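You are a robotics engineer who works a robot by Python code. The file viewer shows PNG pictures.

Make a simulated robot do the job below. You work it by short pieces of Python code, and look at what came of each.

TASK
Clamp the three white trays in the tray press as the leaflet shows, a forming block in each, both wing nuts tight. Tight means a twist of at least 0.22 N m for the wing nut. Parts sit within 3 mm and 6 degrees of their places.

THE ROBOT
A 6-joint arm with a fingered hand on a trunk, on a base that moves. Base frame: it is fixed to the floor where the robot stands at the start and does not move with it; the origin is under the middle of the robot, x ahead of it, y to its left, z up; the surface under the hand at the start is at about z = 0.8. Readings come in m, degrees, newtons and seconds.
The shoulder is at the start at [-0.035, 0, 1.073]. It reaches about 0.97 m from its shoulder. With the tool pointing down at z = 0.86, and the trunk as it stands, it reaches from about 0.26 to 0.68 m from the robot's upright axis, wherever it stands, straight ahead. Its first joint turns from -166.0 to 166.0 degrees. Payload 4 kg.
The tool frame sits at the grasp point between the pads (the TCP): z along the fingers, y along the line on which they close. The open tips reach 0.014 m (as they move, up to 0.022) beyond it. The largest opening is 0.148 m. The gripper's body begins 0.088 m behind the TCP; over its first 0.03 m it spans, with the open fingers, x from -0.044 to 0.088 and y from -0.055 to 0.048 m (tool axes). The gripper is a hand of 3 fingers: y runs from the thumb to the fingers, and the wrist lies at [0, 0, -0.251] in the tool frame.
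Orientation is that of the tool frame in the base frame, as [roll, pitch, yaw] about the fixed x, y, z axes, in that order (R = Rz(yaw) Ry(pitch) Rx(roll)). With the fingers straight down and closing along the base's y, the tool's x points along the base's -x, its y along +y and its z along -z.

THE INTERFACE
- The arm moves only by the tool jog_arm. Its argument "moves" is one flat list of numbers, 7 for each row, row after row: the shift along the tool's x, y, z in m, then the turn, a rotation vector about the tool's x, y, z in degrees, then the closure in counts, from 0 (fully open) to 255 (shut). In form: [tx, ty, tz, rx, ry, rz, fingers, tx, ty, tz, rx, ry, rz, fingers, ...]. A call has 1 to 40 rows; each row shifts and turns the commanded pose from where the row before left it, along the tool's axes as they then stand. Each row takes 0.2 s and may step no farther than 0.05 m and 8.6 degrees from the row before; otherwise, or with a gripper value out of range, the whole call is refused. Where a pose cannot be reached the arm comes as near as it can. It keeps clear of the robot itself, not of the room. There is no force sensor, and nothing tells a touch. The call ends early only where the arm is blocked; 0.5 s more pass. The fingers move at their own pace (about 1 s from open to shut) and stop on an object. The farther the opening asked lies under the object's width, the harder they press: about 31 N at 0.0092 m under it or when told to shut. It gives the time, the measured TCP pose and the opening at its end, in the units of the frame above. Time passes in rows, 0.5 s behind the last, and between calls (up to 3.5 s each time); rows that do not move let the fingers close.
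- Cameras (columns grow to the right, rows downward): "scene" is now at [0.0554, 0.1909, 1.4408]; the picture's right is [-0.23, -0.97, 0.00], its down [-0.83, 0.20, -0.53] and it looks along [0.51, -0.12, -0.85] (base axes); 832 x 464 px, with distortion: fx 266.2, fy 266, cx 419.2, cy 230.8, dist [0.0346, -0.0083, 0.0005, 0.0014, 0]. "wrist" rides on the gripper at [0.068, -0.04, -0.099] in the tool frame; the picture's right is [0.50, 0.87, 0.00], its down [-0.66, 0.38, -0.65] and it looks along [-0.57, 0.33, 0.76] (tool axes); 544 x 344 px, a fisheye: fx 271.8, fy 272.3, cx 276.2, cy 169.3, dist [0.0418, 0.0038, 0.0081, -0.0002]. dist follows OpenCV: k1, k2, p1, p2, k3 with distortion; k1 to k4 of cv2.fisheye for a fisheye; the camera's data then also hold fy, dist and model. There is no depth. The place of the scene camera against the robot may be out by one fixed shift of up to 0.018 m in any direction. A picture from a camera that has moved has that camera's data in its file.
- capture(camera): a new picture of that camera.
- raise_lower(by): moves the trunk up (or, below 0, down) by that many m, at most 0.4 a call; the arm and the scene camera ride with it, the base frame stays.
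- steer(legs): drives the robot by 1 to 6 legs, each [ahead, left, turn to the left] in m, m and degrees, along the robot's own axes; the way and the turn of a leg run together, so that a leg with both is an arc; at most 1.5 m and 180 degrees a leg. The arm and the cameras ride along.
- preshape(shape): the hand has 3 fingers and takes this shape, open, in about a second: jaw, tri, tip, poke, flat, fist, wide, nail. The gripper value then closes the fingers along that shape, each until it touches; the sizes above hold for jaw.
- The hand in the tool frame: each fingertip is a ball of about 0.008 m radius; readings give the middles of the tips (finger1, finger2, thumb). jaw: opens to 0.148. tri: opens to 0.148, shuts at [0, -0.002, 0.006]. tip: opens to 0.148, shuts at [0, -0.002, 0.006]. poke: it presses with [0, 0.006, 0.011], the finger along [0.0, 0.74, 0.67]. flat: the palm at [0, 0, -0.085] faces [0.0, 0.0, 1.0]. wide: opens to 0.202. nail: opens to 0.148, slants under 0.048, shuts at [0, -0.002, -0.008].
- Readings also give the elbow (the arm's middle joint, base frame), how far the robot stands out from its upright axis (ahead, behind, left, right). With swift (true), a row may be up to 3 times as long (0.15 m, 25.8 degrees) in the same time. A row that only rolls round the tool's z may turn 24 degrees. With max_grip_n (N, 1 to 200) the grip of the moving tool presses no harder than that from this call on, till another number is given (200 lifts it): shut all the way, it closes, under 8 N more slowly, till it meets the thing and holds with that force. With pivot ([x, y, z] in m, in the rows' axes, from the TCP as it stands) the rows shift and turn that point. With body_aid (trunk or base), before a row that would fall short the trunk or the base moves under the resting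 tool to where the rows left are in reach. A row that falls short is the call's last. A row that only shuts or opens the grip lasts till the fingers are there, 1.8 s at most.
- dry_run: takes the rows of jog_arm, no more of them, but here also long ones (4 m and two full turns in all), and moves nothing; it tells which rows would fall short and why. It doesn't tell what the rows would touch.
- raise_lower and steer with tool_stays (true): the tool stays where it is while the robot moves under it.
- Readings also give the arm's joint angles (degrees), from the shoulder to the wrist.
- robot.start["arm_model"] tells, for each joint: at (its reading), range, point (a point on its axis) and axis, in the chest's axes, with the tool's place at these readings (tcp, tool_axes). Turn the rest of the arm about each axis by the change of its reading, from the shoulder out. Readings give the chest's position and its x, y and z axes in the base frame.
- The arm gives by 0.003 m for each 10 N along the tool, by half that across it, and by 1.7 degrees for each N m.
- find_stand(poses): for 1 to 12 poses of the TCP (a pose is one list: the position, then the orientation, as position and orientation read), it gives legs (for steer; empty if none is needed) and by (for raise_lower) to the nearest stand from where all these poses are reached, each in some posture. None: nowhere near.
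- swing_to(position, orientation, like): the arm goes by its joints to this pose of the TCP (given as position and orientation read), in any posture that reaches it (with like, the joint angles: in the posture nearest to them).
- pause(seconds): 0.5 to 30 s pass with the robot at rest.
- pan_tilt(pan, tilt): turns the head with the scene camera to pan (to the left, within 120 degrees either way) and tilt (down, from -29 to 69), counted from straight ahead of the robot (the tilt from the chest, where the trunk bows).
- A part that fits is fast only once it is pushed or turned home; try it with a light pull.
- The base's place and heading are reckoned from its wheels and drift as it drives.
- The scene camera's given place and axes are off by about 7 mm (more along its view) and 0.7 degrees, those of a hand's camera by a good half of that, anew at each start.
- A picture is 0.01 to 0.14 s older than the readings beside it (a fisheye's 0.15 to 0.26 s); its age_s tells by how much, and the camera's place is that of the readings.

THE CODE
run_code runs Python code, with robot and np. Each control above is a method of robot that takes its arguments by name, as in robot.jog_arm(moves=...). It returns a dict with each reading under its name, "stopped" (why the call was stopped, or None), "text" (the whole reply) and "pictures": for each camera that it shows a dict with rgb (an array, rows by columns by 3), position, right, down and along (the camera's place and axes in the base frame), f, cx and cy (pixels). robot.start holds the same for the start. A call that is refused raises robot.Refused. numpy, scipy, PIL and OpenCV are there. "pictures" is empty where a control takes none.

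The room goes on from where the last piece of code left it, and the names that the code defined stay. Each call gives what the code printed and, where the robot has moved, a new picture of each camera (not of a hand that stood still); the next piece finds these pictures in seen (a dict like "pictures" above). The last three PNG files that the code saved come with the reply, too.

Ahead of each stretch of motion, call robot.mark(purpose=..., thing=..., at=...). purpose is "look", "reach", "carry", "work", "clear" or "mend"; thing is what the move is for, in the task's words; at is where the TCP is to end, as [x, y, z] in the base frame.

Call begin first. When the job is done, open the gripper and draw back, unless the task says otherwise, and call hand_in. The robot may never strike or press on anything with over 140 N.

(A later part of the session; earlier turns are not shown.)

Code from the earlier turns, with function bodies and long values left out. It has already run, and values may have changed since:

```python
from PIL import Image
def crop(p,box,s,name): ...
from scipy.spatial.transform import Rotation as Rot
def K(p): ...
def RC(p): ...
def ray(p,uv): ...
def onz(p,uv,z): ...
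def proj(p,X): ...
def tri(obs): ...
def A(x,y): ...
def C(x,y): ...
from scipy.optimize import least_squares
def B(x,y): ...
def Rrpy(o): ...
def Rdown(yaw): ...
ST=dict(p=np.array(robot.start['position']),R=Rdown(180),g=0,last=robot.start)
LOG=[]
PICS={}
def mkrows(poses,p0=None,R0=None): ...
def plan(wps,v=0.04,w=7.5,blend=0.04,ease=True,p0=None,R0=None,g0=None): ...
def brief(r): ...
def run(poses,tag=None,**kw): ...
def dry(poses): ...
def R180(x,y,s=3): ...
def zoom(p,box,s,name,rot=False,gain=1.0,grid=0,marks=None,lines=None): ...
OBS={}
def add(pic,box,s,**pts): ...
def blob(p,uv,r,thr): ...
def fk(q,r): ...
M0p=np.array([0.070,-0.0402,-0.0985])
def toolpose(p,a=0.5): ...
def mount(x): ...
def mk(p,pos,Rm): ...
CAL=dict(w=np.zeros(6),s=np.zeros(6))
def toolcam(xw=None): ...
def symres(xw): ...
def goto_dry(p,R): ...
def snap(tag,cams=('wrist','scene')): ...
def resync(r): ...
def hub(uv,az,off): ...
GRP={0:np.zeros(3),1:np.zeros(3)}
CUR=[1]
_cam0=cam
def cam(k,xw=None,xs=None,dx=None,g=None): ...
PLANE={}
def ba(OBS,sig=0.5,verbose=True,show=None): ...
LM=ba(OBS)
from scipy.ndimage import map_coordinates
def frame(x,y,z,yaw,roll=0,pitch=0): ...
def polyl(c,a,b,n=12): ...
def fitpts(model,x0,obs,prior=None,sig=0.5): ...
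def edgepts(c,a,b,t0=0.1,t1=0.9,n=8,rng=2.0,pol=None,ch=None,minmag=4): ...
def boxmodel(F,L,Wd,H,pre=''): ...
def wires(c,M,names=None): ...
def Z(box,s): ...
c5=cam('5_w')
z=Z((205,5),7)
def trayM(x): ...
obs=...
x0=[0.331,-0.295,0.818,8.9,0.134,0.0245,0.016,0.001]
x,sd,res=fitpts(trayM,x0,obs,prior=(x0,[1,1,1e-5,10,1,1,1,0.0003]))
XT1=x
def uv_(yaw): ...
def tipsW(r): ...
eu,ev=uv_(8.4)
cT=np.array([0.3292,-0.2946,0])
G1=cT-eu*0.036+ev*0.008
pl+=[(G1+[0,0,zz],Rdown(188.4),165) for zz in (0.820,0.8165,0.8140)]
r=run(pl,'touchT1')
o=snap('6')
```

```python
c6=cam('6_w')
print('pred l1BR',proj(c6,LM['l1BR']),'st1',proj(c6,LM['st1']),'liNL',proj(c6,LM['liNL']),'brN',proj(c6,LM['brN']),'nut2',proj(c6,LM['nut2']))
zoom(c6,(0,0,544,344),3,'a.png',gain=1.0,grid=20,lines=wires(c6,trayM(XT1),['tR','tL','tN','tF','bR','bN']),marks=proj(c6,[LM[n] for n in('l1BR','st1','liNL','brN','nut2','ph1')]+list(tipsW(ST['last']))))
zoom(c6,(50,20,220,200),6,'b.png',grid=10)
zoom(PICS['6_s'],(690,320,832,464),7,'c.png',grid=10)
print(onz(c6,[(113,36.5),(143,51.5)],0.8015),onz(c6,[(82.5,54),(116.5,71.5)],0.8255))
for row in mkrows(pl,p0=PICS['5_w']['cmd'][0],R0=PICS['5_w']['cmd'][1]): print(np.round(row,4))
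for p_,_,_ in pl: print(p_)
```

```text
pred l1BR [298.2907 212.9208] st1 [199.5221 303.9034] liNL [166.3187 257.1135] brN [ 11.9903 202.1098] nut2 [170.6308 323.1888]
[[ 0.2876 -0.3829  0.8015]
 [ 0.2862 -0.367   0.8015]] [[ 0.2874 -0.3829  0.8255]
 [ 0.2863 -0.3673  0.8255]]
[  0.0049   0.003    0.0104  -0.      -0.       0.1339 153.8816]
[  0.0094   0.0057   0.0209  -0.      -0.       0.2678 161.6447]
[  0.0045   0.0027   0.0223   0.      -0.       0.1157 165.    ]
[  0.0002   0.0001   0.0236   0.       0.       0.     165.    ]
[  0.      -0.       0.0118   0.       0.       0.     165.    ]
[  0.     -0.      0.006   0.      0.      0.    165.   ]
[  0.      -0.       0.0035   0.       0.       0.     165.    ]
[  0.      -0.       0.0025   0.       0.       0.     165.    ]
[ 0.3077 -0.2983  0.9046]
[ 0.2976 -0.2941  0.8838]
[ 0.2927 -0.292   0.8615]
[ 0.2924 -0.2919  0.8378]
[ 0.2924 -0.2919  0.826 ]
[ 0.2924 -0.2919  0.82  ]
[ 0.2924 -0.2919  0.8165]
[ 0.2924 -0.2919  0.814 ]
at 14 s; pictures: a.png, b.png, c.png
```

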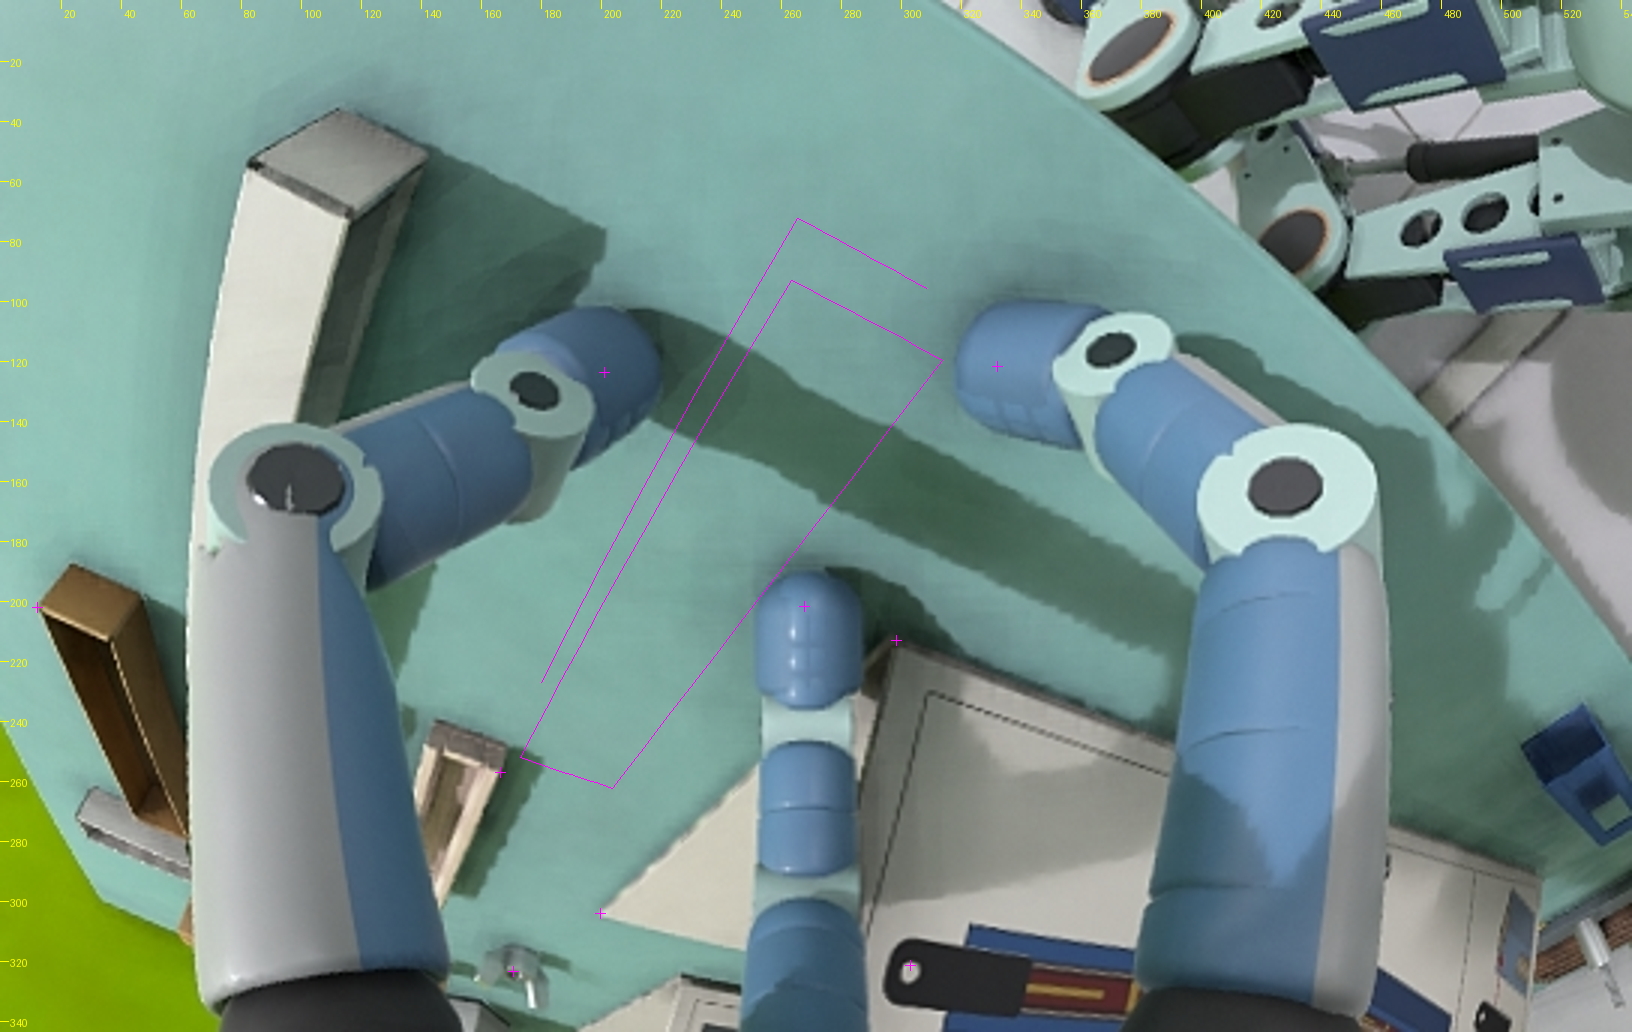

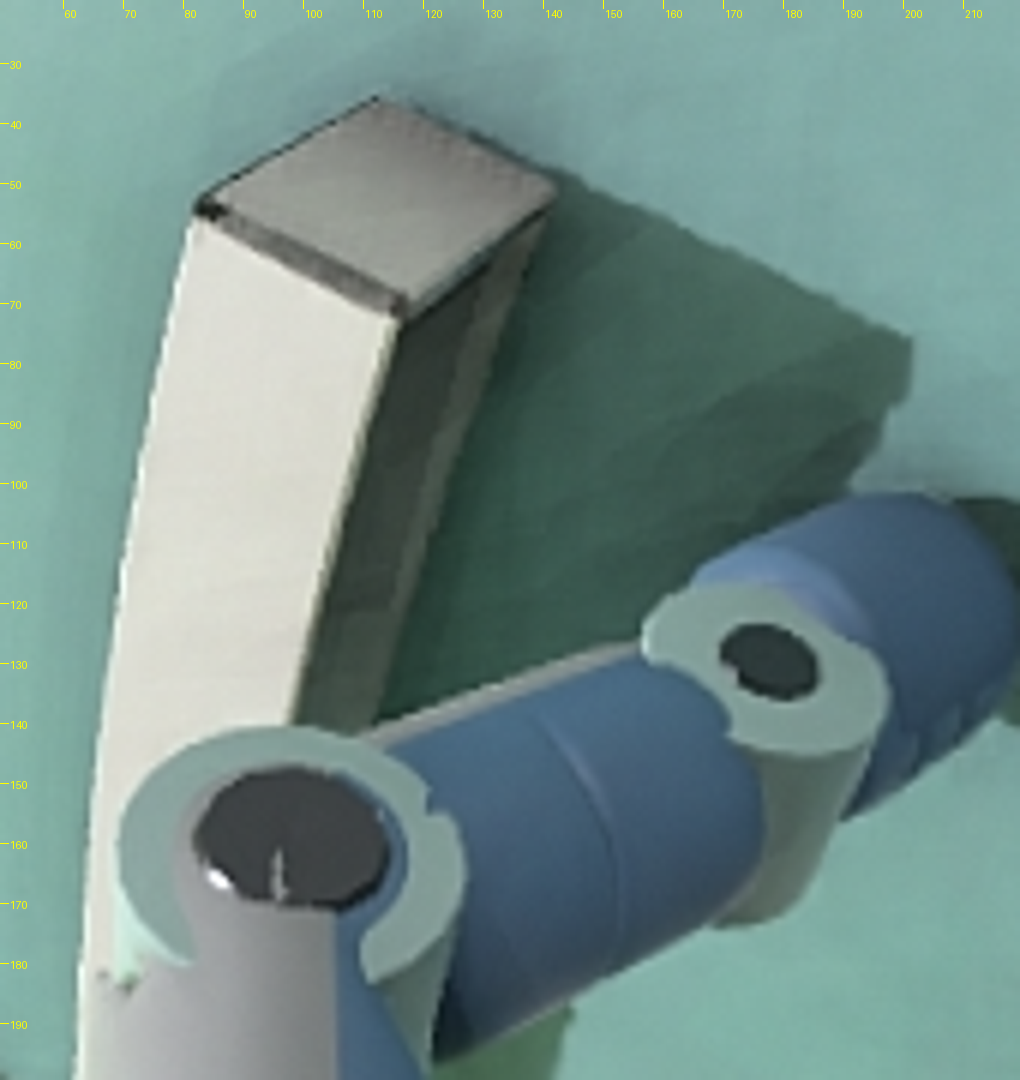

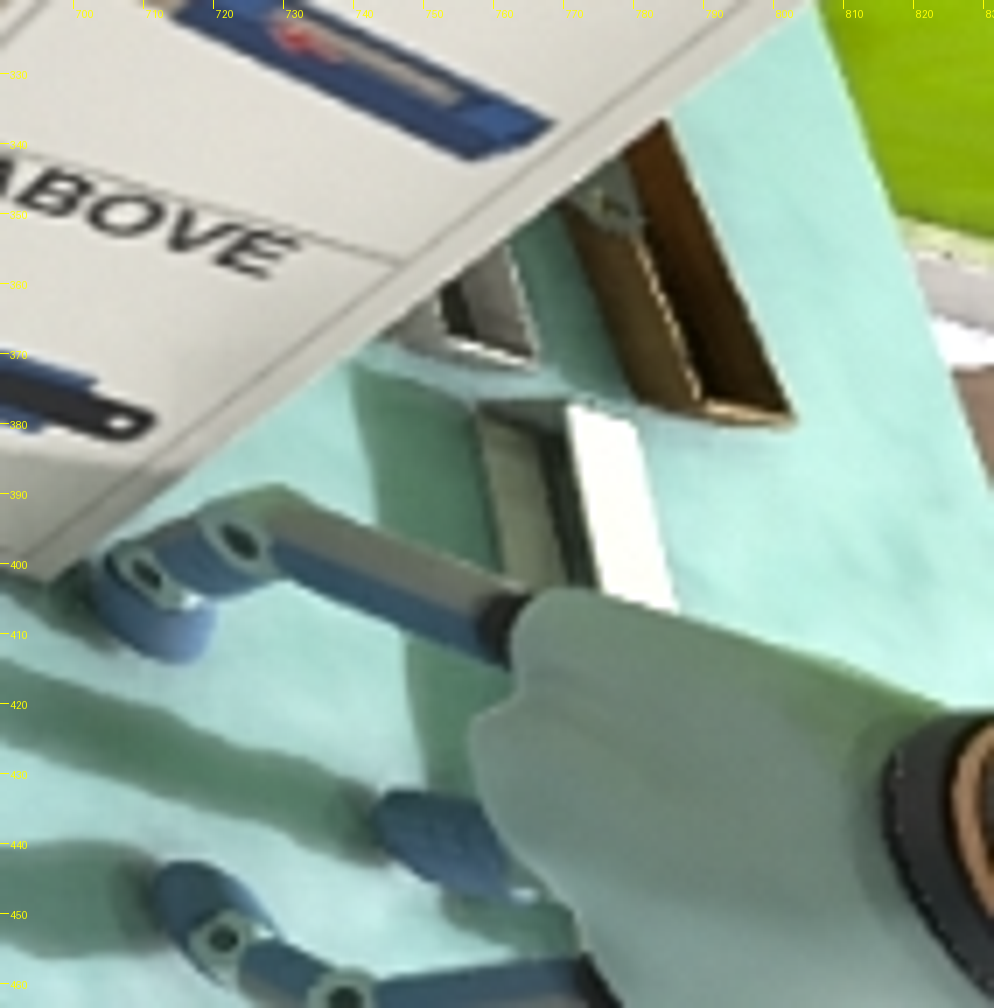

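```python
add('6_w',(0,0),3,l1BR=(890,642),st1=(601,914),liNL=(507,768),brN=(38,606),nut2=(514,967),ph1=(909,972))
PICS['6_w']['cmd']=(np.array(PICS['6_w']['tcp']),Rrpy(PICS['6_w']['ori']))
z=Z((50,20),6);zs=Z((690,320),7)
def sideM(x): return boxmodel(frame(x[0],x[1],x[2]+x[5],x[3]),0.134,x[4],x[5])
c6=cam('6_w');cs=cam('6_s')
obs=[(c6,'bNR',z(378,96)),(c6,'bNL',z(558,186)),(c6,'tNL',z(406,318)),(c6,'tNR',z(191,212))]+[(c6,'tR',z(*u)) for u in((140,470),(100,740),(78,1050))]+[(c6,'tL',z(*u)) for u in((348,510),(295,720))]
x0=[0.354,-0.372,0.8015,3,0.016,0.024]
x,sd,res=fitpts(sideM,x0,obs,prior=(x0,[1,1,0.0003,10,1,1]));print(x,sd,res.round(1));XS=x
zoom(c6,(50,20,220,280),4.5,'a.png',grid=10,lines=wires(c6,sideM(x),['tR','tL','tN','tF','bN','vNR','vNL']))
a=np.hstack([PICS['5_s']['rgb'][320:420,730:830],PICS['6_s']['rgb'][320:420,730:830]]);Image.fromarray(a).resize((1400,700),Image.BICUBIC).save('b.png')
print(proj(cs,[sideM(x)['tFL'],sideM(x)['tFR']]),zs(570,402),zs(632,420))
print('f1',hub((370,116),30,0.011),hub((428,162),30,0.012),'thumb',hub((178,130),-90,0.011),hub((97,159.5),-90,0.012))
```

```text
[ 0.3541 -0.3718  0.8015  3.7866  0.0164  0.0244] [0.0003 0.0003 0.0003 0.2441 0.0002 0.0004] [ 0.1  0.3  0.5  1.3 -0.3 -0.1  0.1 -1.1 -0.3  0.1  0.2 -0.2 -0.1  0.
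  0.   0.   0.   0.   0. ]
[[768.3909 374.8004]
 [778.588  378.3474]] (770.9285714285714, 376.92857142857144) (779.7857142857143, 379.5)
f1 (np.float64(0.0499), np.float64(-0.016)) (np.float64(0.0584), np.float64(-0.0479)) thumb (np.float64(0.0424), np.float64(-0.0198)) (np.float64(0.0596), np.float64(-0.0479))
at 14 s; pictures: a.png, b.png
```

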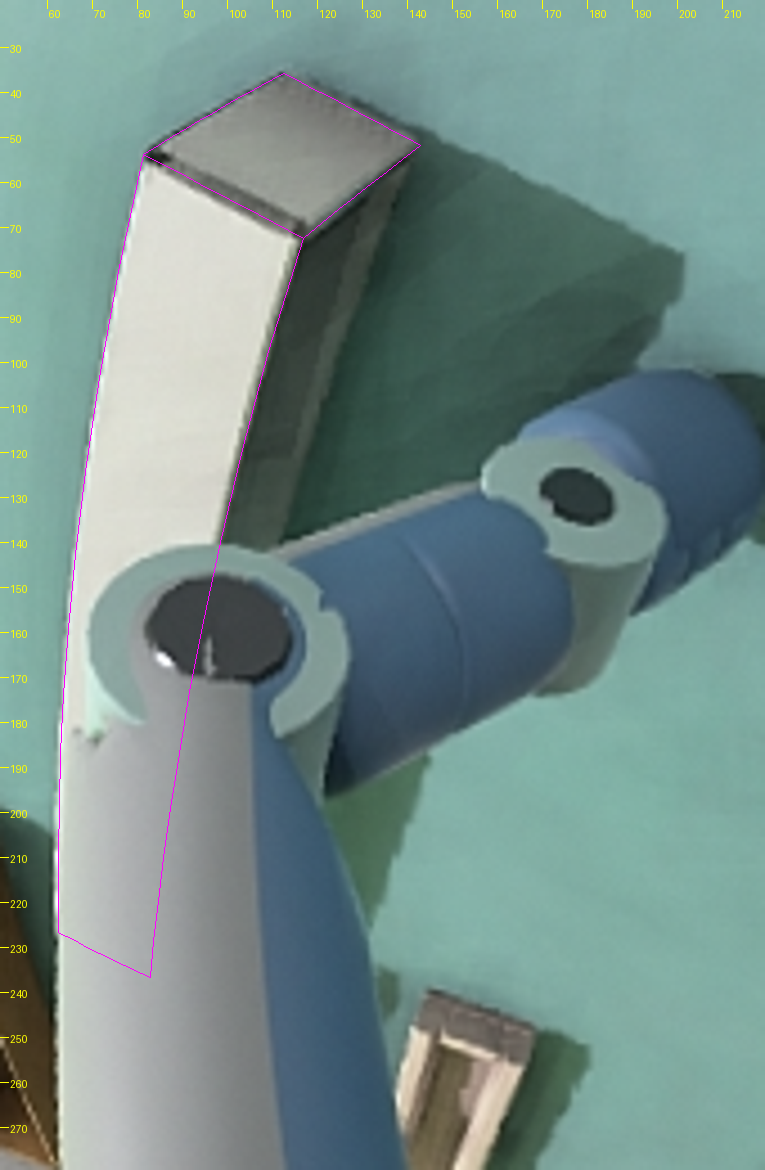

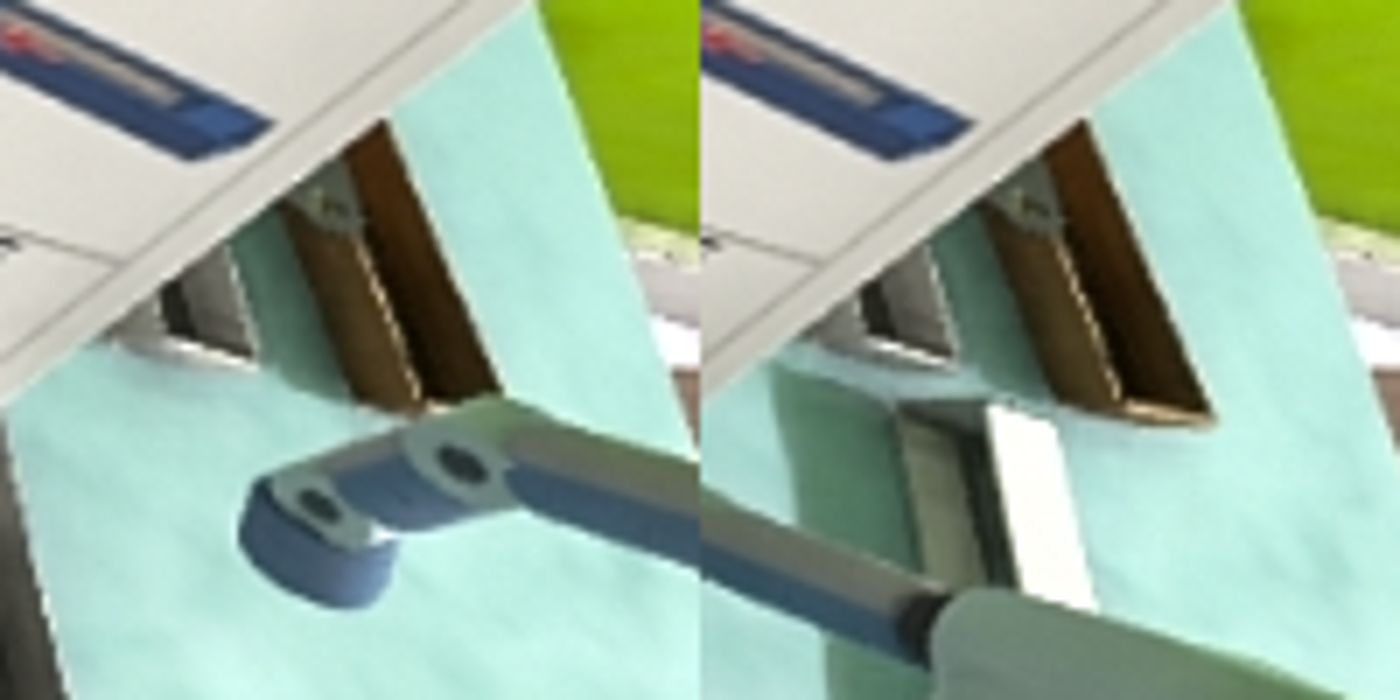

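```python
eu,ev=uv_(3.8);cT=np.array([0.3541,-0.3718,0])
H0=cT-eu*0.008+ev*0.002
robot.mark(purpose='mend',thing='white tray',at=[float(H0[0]),float(H0[1]),0.86])
p0=ST['p'].copy()
pl=plan([((p0[0],p0[1]-0.003,0.865),None,165),(H0+[0,0,0.862],Rdown(183.8),110)],v=0.025,blend=0.02)
pl=[(p,R,165 if i<3 else 110) for i,(p,R,g) in enumerate(pl)]
dry(pl)
r=run(pl,'overT1');print(tipsW(r));o=snap('7')
c7=cam('7_w')
zoom(c7,(0,0,544,344),3,'a.png',gain=1.0,grid=20,lines=wires(c7,sideM(XS),['tR','tL','tN','tF','bN','vNR','vNL']),marks=proj(c7,list(tipsW(r))))
```

```text
7 every row is in reach
fingertips at the last pose, as now bent (base frame): [[0.315, -0.356, 0.856], [0.375, -0.352, 0.856], [0.348, -0.405, 0.856]]
t 16.1 stop None pos [0.3444, -0.3716, 0.8638] ori [179.8, 0.1, -175.9] open 0.0835 q [51.7, 27.6, 0.0, 108.5, 12.7, 38.7, -155.4]
   err mm [-1.6 -1.3  1.8] deg [ 0.2 -0.1  0.3] tips [[0.0428, 0.0258, 0.0065], [-0.0439, 0.025, 0.0063], [-0.0003, -0.0499, 0.0061]] base [0.0702, 0.0004, 0.1] chest [0.0094, -0.0004, 1.0777]
[[ 0.2999 -0.3489  0.8573]
 [ 0.3864 -0.3435  0.8577]
 [ 0.3483 -0.4213  0.8575]]
at 16 s; pictures: scene, wrist, a.png
```

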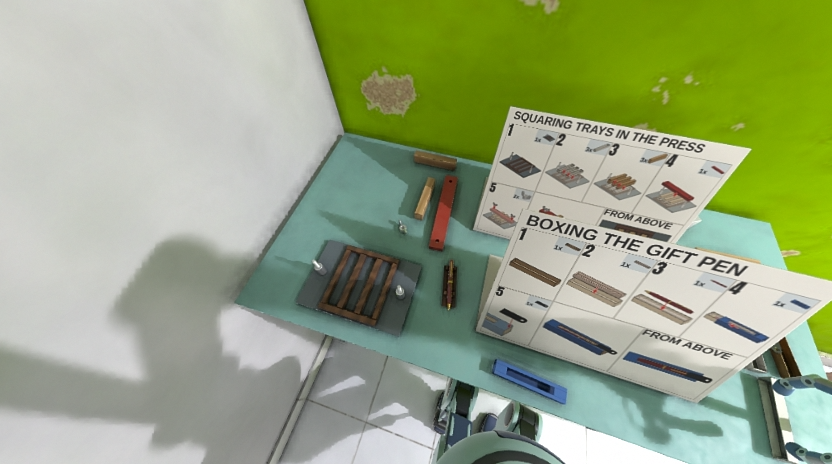

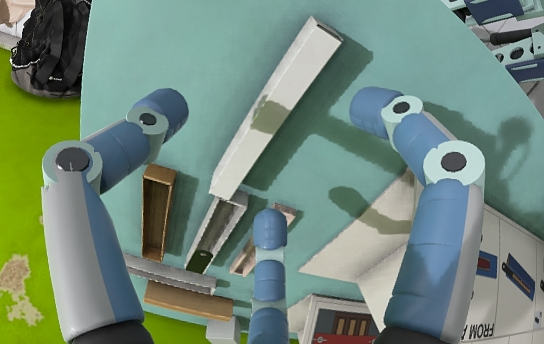

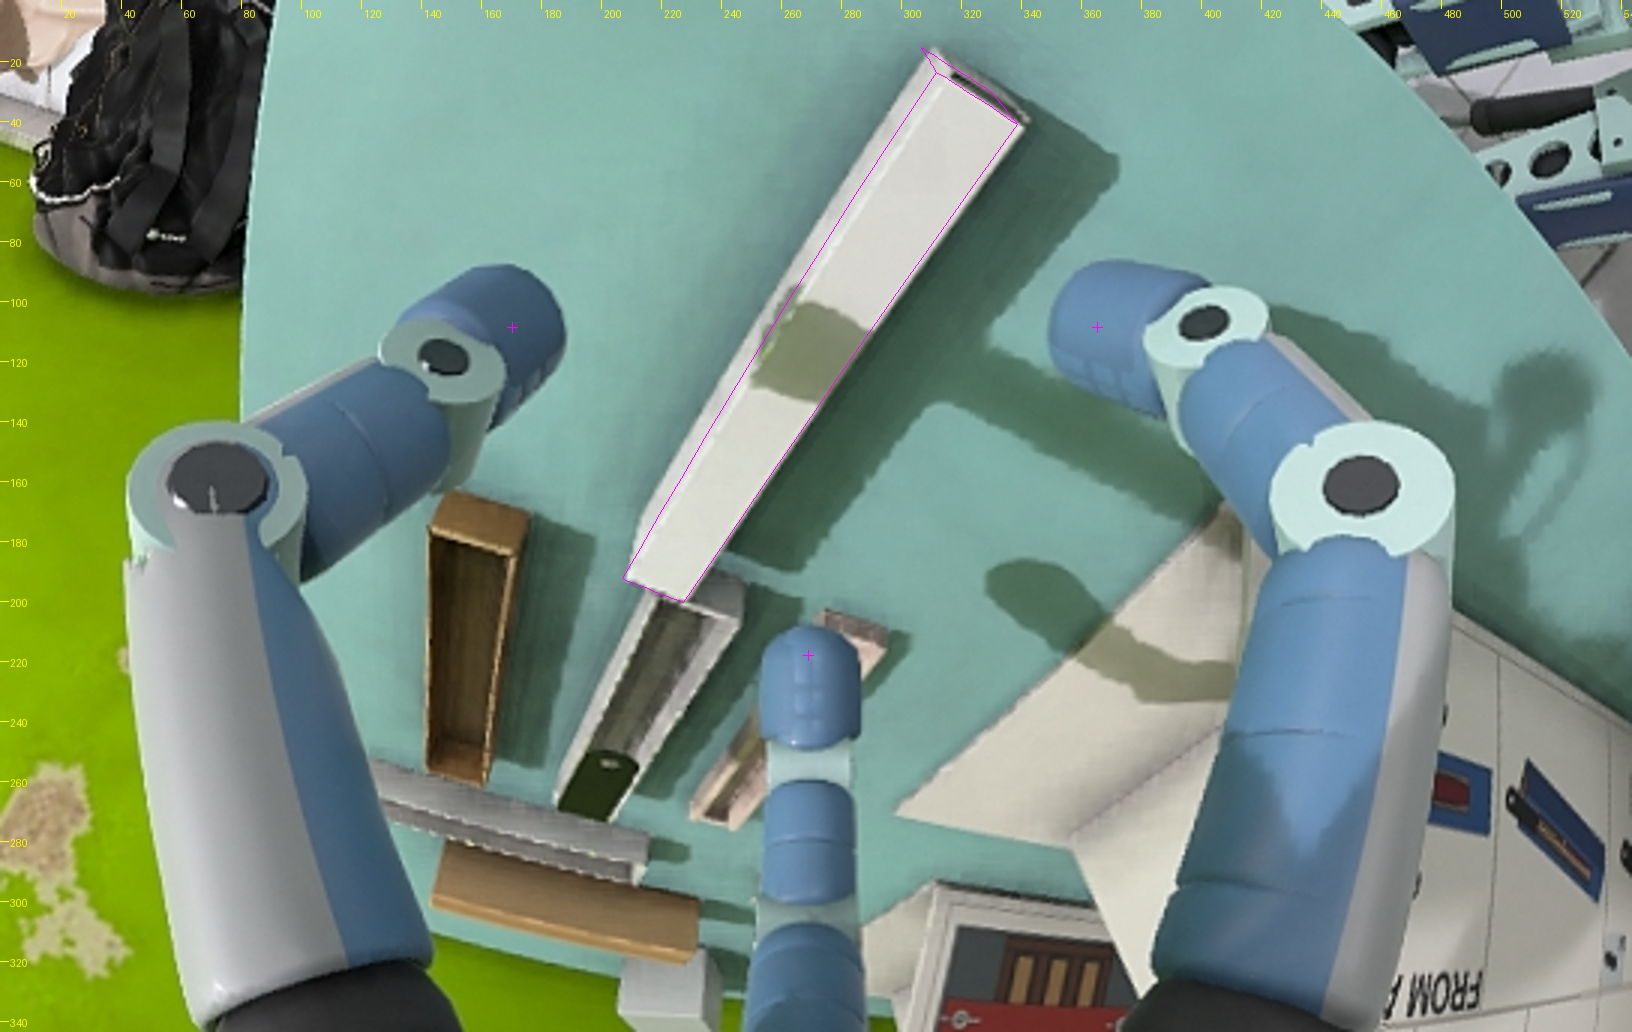

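```python
resync(ST['last']);PICS['7_w']['cmd']=(ST['p'].copy(),ST['R'])
zoom(PICS['7_w'],(195,5,355,215),6,'a.png',grid=10)
zoom(PICS['7_w'],(115,150,330,344),6,'b.png',gain=1.2,grid=10)
for t,r in LOG:
    p,Rm=fk(r['joint angles'],r);print(t,p,r['position'],Rot.from_matrix(Rm).as_euler('xyz',degrees=True),r['orientation'])
for k in ('5_w','6_w','7_w'):
    p=PICS[k];Rt=Rrpy(p['ori']);print(k,p['position']-Rt.apply(M0p),p['tcp'])
```

```text
look1 [0.5092 0.0398 1.1399] [0.5097, 0.0399, 1.1399] [-179.9372   -0.0651  145.1314] [-180.0, -0.2, 145.1]
toTray1 [ 0.329  -0.3604  1.051 ] [0.3299, -0.3604, 1.0501] [-179.8991    0.0547  159.9526] [-179.9, 0.0, 159.9]
aboveT1 [ 0.3119 -0.3011  0.9145] [0.3132, -0.3005, 0.9147] [ 179.777    -0.2714 -170.9675] [179.8, -0.3, -171.0]
touchT1 [ 0.2911 -0.2929  0.8155] [0.2921, -0.2936, 0.8153] [-179.8326   -0.1129 -171.552 ] [-179.8, 0.0, -171.5]
overT1 [ 0.3445 -0.3712  0.8627] [0.3444, -0.3716, 0.8638] [ 179.7009    0.1568 -175.9061] [179.8, 0.1, -175.9]
5_w [ 0.311  -0.3004  0.9141] [ 0.3132 -0.3005  0.9147]
6_w [ 0.2923 -0.2906  0.8157] [ 0.2921 -0.2936  0.8153]
7_w [ 0.3467 -0.3708  0.8637] [ 0.3444 -0.3716  0.8638]
at 16 s; pictures: a.png, b.png
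```

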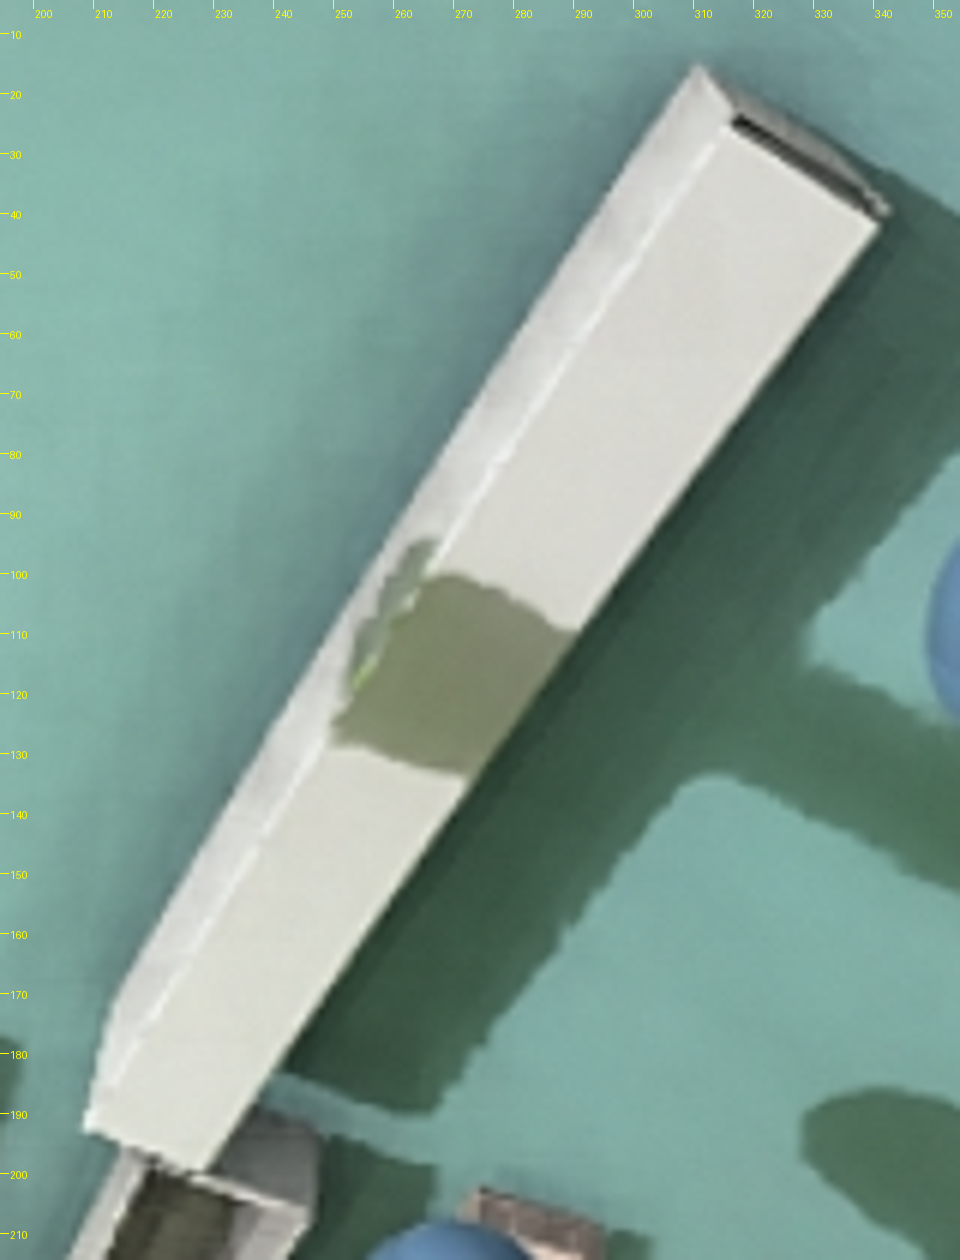

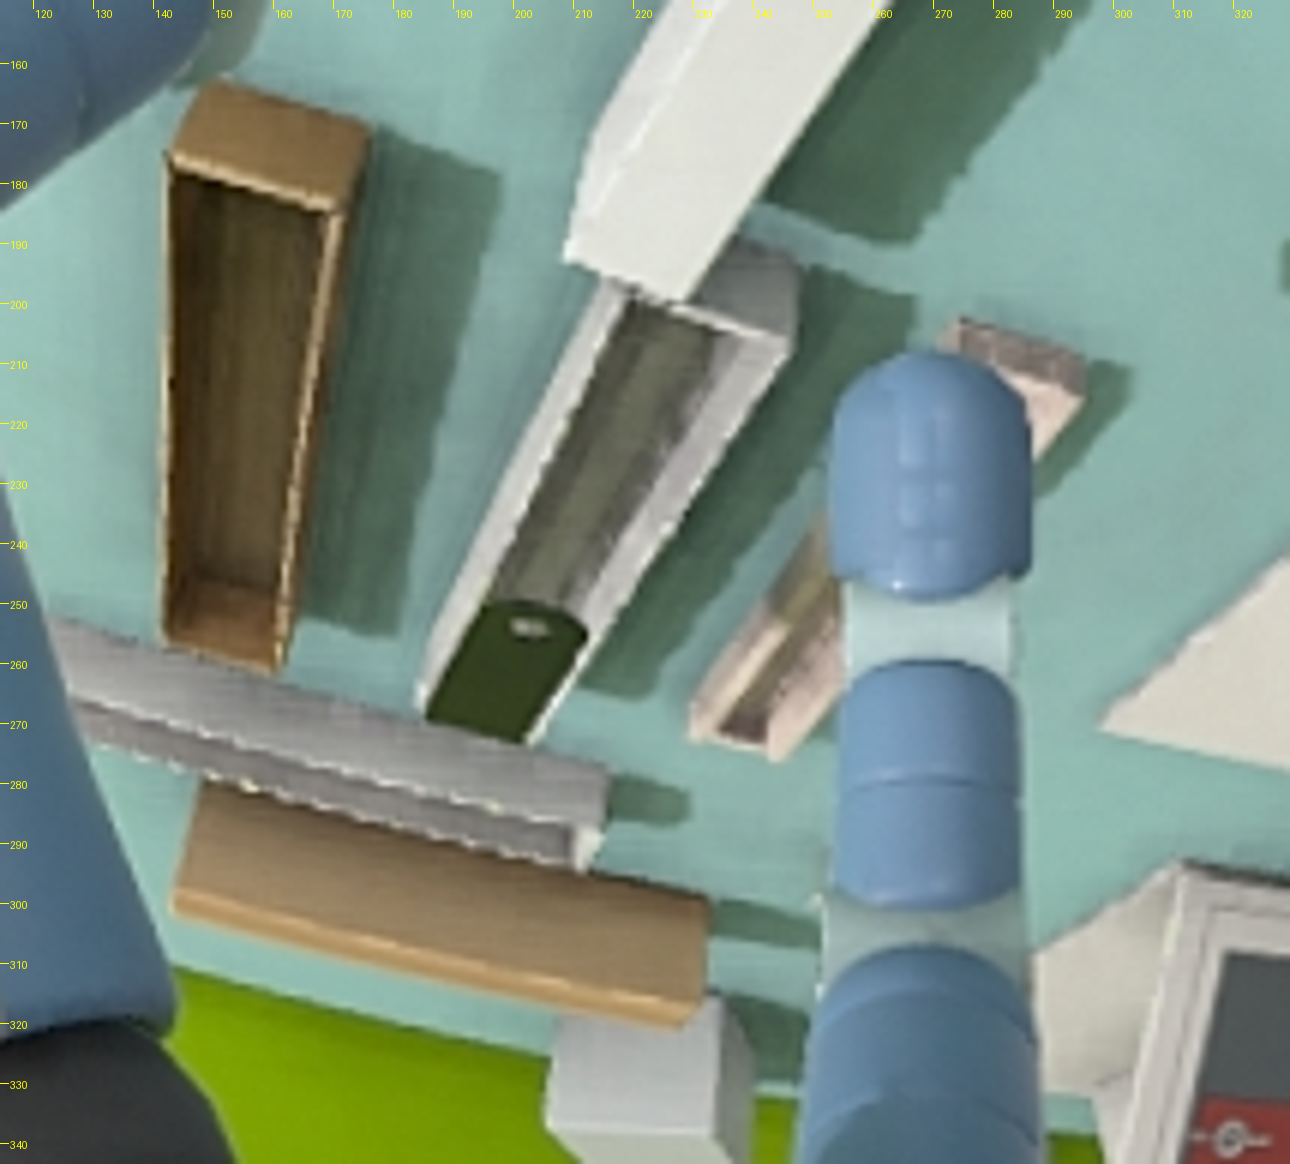

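```python
FKB=np.array([0.0005,0.0001,-0.0003])
def meas(r):
    p,Rm=fk(r['joint angles'],r);R1=Rrpy(r['orientation']);d=(Rot.from_matrix(Rm)*R1.inv()).as_rotvec()
    return (p+FKB+np.array(r['position']))/2, Rot.from_rotvec(d/2)*R1
ST['p']=np.array([0.3453,-0.3709,0.8623]);ST['R']=Rdown(183.85)
for k,(t,r),cm in zip(('5_w','6_w','7_w'),LOG[2:5],[((0.3123,-0.3011,0.915),Rdown(188.9)),((0.2917,-0.2925,0.8145),Rdown(188.4)),(ST['p'].copy(),ST['R'])]):
    m=meas(r);PICS[k]['tcp']=m[0];PICS[k]['ori']=m[1].as_euler('xyz',degrees=True);PICS[k]['cmd']=(np.array(cm[0]),cm[1])
def toolpose(p,a=0.6):
    pc,Rc=p['cmd'];Rm=Rrpy(p['ori']);d=(Rm*Rc.inv()).as_rotvec()
    return pc+(p['tcp']-pc)*a, Rot.from_rotvec(d*0.9)*Rc
def brief(r):
    m=meas(r)
    print('t',r['clock'],'stop',r['stopped'],'pos',m[0],'ori',np.round(m[1].as_euler('xyz',degrees=True),1),'open',r['opening'],'q',r['joint angles'])
    e=m[0]-ST['p'];er=(m[1]*ST['R'].inv()).as_rotvec(degrees=True)
    print('   err mm',np.round(e*1000,1),'deg',np.round(er,1),'tips',r['fingertips'],'chest',r['chest position'])
def tipsW(r): m=meas(r);return m[0]+m[1].apply(np.array(r['fingertips']))
def snap(tag,cams=('wrist','scene')):
    out={}
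    for c in cams:
        p=robot.capture(camera=c)['pictures'][c];L=ST['last'];m=meas(L)
        p['tcp']=m[0];p['ori']=m[1].as_euler('xyz',degrees=True);p['tips']=np.array(L['fingertips']);p['cmd']=(ST['p'].copy(),ST['R']);p['g']=ST['g'];p['grp']=CUR[0];out[c]=p;PICS[tag+'_'+c[0]]=p
    return out
for k in ('6_w','7_w','6_s','7_s'): PICS[k]['grp']=1
add('7_w',(195,5),6,sbNR=(699,62),stNL=(886,220),stNR=(731,121))
add('6_w',(50,20),6,sbNR=(378,96),stNL=(406,318),stNR=(191,212))
add('7_w',(115,150),6,brN=(165,155),tabh=(528,627),liNL=(1087,397),liFR=(686,737),liFL=(783,763),st1=(1098,726),l2BR=(1180,862),pn=(1231,1139),t3FL=(585,873),b3bl=(709,900),cuA=(544,1119),cuB=(717,1151),brbN=(215,80),t2NL=(793,345))
add('5_w',(75,100),5.5,brbN=(92,44));add('6_w',(0,0),3,brbN=(73,563));add('3_w',(200,90),8,t2NL=(610,162))
for n in ('sbNR','brbN'): PLANE[n]='table'
PLANE['t2NL']='tray'
LM=ba(OBS,show=['sbNR','stNL','stNR','brbN','tabh','t2N','t2NL','t2FR','t2FL','t3FL','b3bl','nut2','l1BR','sR','sL'])
```

```text
wrist mm [ 2.0599  3.2456 -0.347 ] +- [1.3776 0.7619 3.0076] deg [-0.2512  0.0217 -0.1668] +- [0.1261 0.138  0.0966]
scene mm [ -2.0273  -9.9277 -16.4282] +- [2.758  2.4058 3.7953] deg [-0.2494  0.0579  0.1861] grp {0: array([-0.0019,  0.001 ,  0.0003]), 1: array([0., 0., 0.])}
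sym [ 0.4  0.1  0.3 -0.3 -0.   0.  -0.5]
0_s rms 0.32 {} [-0.2 -0.6 -0.5] [0.01 0.02 0.07]
0_w rms 0.22 {} [ 0.2 -0.   0.1] [ 0.01 -0.04 -0.05]
2_s rms 0.25 {} [-1.8 -0.9  1.2] [-0.   -0.05 -0.03]
2_w rms 0.37 {} [-0.4  0.1 -0.1] [0.08 0.12 0.27]
3_s rms 0.38 {'pNL': [-0.4, -1.6]} [ 2.2  1.3 -1. ] [-0.04  0.02 -0.05]
3_w rms 0.28 {} [ 0.  -0.1  0.1] [ 0.01 -0.01 -0.07]
4_w rms 0.27 {} [ 0.3 -0.1  0.1] [-0.02 -0.18 -0.  ]
5_w rms 0.49 {'pn': [1.7, 0.5], 'cuB': [-0.0, 1.6]} [-0.1  0.   0.3] [0.03 0.   0.05]
6_w rms 0.41 {} [-0.1 -0.1 -0.1] [-0.04 -0.06 -0.01]
7_w rms 0.54 {'cuB': [-0.6, -2.7]} [-0.   0.2 -0.3] [-0.02  0.11 -0.09]
sR [0.2641 0.3504 0.874 ] [2.3 2.4 4.4]
sL [0.2369 0.5487 0.874 ] [2.9 3.6 4.5]
l1BR [ 0.32   -0.2486  0.8054] [1.3 1.1 3.1]
tabh [ 0.4672 -0.3558  0.8482] [1.7 1.  3.1]
t2N [ 0.4298 -0.364   0.8185] [1.6 1.1 3.2]
nut2 [ 0.5939 -0.2263  0.8126] [1.9 1.4 3.2]
t2FR [ 0.5629 -0.3464  0.8184] [2.1 1.2 3.2]
t2FL [ 0.5582 -0.3229  0.8184] [2.1 1.3 3.2]
b3bl [ 0.6415 -0.244   0.8041] [2.1 1.5 3.1]
t3FL [ 0.6129 -0.2889  0.8184] [2.3 1.3 3.2]
sbNR [ 0.2855 -0.3831  0.8038] [1.3 0.9 3.1]
stNL [ 0.2852 -0.3671  0.8266] [1.3 0.9 3.1]
stNR [ 0.2862 -0.3828  0.8275] [1.3 0.9 3.1]
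brbN [ 0.4404 -0.4235  0.8038] [1.6 1.  3.1]
t2NL [ 0.4257 -0.3398  0.8183] [1.7 1.1 3.2]
at 16 s; pictures: none, as the robot has not moved
```

```python
c7=cam('7_w');z=Z((195,5),6)
obs=[(c7,'bNR',z(699,62)),(c7,'tNL',z(886,220)),(c7,'tFR',z(82,1129)),(c7,'tFL',z(198,1175)),(c7,'bFR',z(112,1005))]+[(c7,'tL',z(*u)) for u in((580,630),(468,778))]+[(c7,'bR',z(400,515))]
x0=[0.354,-0.372,0.803,3.8,0.0164,0.0244]
x,sd,res=fitpts(sideM,x0,obs,prior=(x0,[1,1,0.0003,10,0.0003,0.0003]));print(x,res.round(1));XS=x
eu,ev=uv_(x[3]);cT=np.array([x[0],x[1],0]);v0=(ST['p']-cT)@ev;print('tcp v',v0,'u',(ST['p']-cT)@eu)
base=cT+eu*((ST['p']-cT)@eu);Rg=Rdown(180+x[3]);vc=0.0082-0.0164
robot.mark(purpose='mend',thing='white tray',at=[*map(float,(base+ev*(vc-0.017))[:2]),0.837])
pts=[(v0+0.001,0.853),(v0+0.001,0.842),(v0,0.834),(v0-0.004,0.8315),(vc,0.8315),(vc-0.004,0.8338),(vc-0.008,0.8354),(vc-0.012,0.8364),(vc-0.015,0.837),(vc-0.017,0.8372),(vc-0.017,0.8372)]
pl=[(base+ev*v+[0,0,zz],Rg,110) for v,zz in pts]
r=run(pl,'roll');print(tipsW(r));o=snap('8')
zoom(o['wrist'],(0,0,544,344),3,'a.png',gain=1.0,grid=20)
```

```text
[ 0.3522 -0.3715  0.8029  3.2358  0.0158  0.024 ] [-0.5  0.2  0.  -0.7 -0.5  0.1 -0.2  0.2  0.  -1.2  0.4  1.2  0.1 -0.
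  0.  -0.2 -0.  -1.  -0.6]
tcp v 0.0009980204838059726 u -0.0068478215445431055
t 18.4 stop None pos [ 0.3465 -0.3979  0.8368] ori [ 179.8    0.2 -176.7] open 0.0836 q [53.1, 32.9, 0.0, 104.2, 13.1, 37.8, -156.4]
   err mm [-0.3 -0.9 -0.4] deg [ 0.2 -0.2  0. ] tips [[0.0428, 0.0258, 0.0065], [-0.0439, 0.025, 0.0063], [-0.0003, -0.0499, 0.0061]] chest [0.0096, -0.0004, 1.0777]
[[ 0.3023 -0.3746  0.8302]
 [ 0.3889 -0.3704  0.8307]
 [ 0.3496 -0.4477  0.8305]]
at 18 s; pictures: scene, wrist, a.png
```

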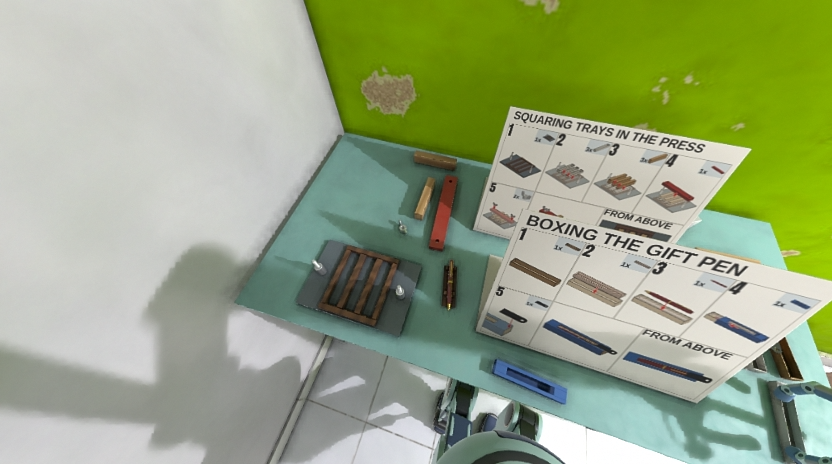

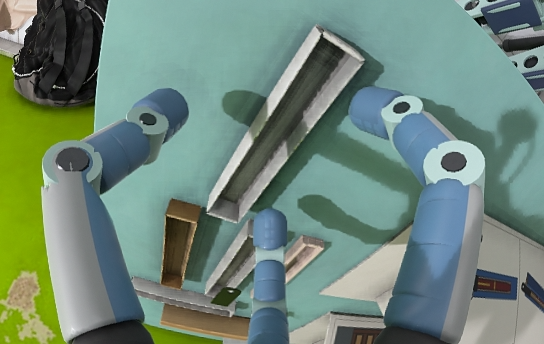

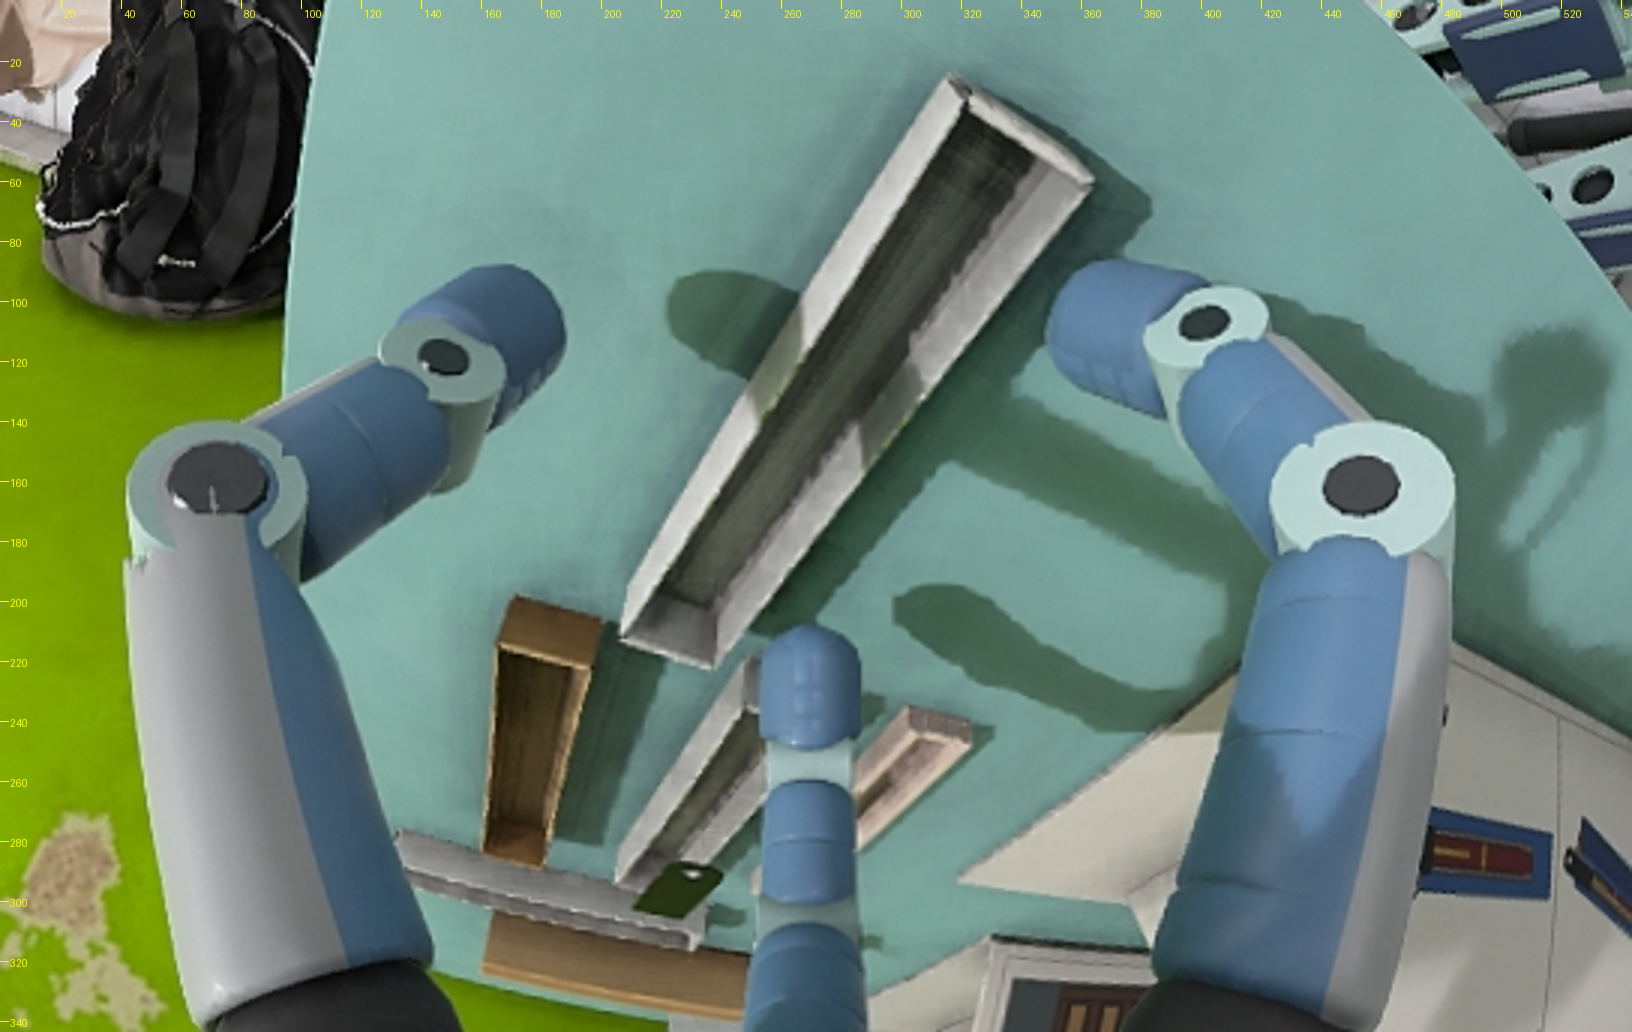

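```python
c8=cam('8_w');z=Z((0,0),3)
def trayM(x):
    F=frame(*x[:4]);M=boxmodel(F,x[4],x[5],x[6]);M.update(boxmodel(F,x[4]-2*x[7],x[5]-2*x[7],x[6]-x[7],'i'));return M
obs=[(c8,'tFR',z(618,638)),(c8,'tFL',z(713,670)),(c8,'tNL',z(1095,181)),(c8,'bNR',z(949,72))]
x0=[0.352,-0.392,0.8187,3,0.134,0.024,0.016,0.0012]
pr=(x0,[1,1,0.0003,10,0.002,0.001,0.001,0.0003])
x,sd,res=fitpts(trayM,x0,obs,prior=pr);print(x,res.round(1))
for it in range(2):
    M=trayM(x);ob=list(obs)
    for n in ('bR','tL','tF','itR'):
        ob+=[(c8,n,u) for u in edgepts(c8,*M[n],n=8 if n!='tF' else 3,rng=2)]
    x,sd,res=fitpts(trayM,x,ob,prior=pr);print(x,sd,res.round(1))
XT1=x
zoom(c8,(195,10,385,235),5.5,'a.png',grid=10,lines=wires(c8,trayM(x),['tR','tL','tN','tF','bR','bN','ibF','ibL']))
zoom(c8,(195,10,385,235),5.5,'b.png',grid=10)
```

```text
[ 0.3537 -0.3934  0.8187  3.3738  0.1341  0.024   0.016   0.0012] [ 0.  -0.3  0.   0.4 -0.2  0.   0.1 -0.1  0.  -0.   0.   0.   0.   0.
 -0.   0. ]
[ 0.3539 -0.3933  0.8187  3.3522  0.1345  0.0241  0.017   0.0018] [0.0003 0.0002 0.0003 0.0909 0.0005 0.0003 0.0011 0.0003] [-0.2  0.1 -0.2  0.8 -0.1  0.2 -0.1 -0.4 -0.   0.1  0.   0.1  0.2  0.2
  0.2  0.2 -0.2 -0.   0.1  0.1  0.4  0.1 -0.2 -0.2  0.8  0.2  0.   0.5
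  0.  -0.4 -0.6 -0.4 -0.1  0.5  0.  -0.   0.   0.   0.1  0.   0.5  1. ]
[ 0.3539 -0.3933  0.8187  3.3486  0.1345  0.024   0.017   0.0019] [0.0003 0.0002 0.0003 0.0918 0.0005 0.0003 0.0012 0.0003] [-0.2  0.1 -0.2  0.8 -0.1  0.2 -0.1 -0.4 -0.   0.1  0.   0.1  0.2  0.2
  0.2  0.2 -0.2 -0.   0.1  0.1  0.3  0.1 -0.2 -0.2  0.8  0.2  0.1  0.7
  0.1 -0.4 -1.  -0.5 -0.3  0.   0.6  0.  -0.   0.   0.   0.1  0.   0.5
  1.1]
at 18 s; pictures: a.png, b.png
```

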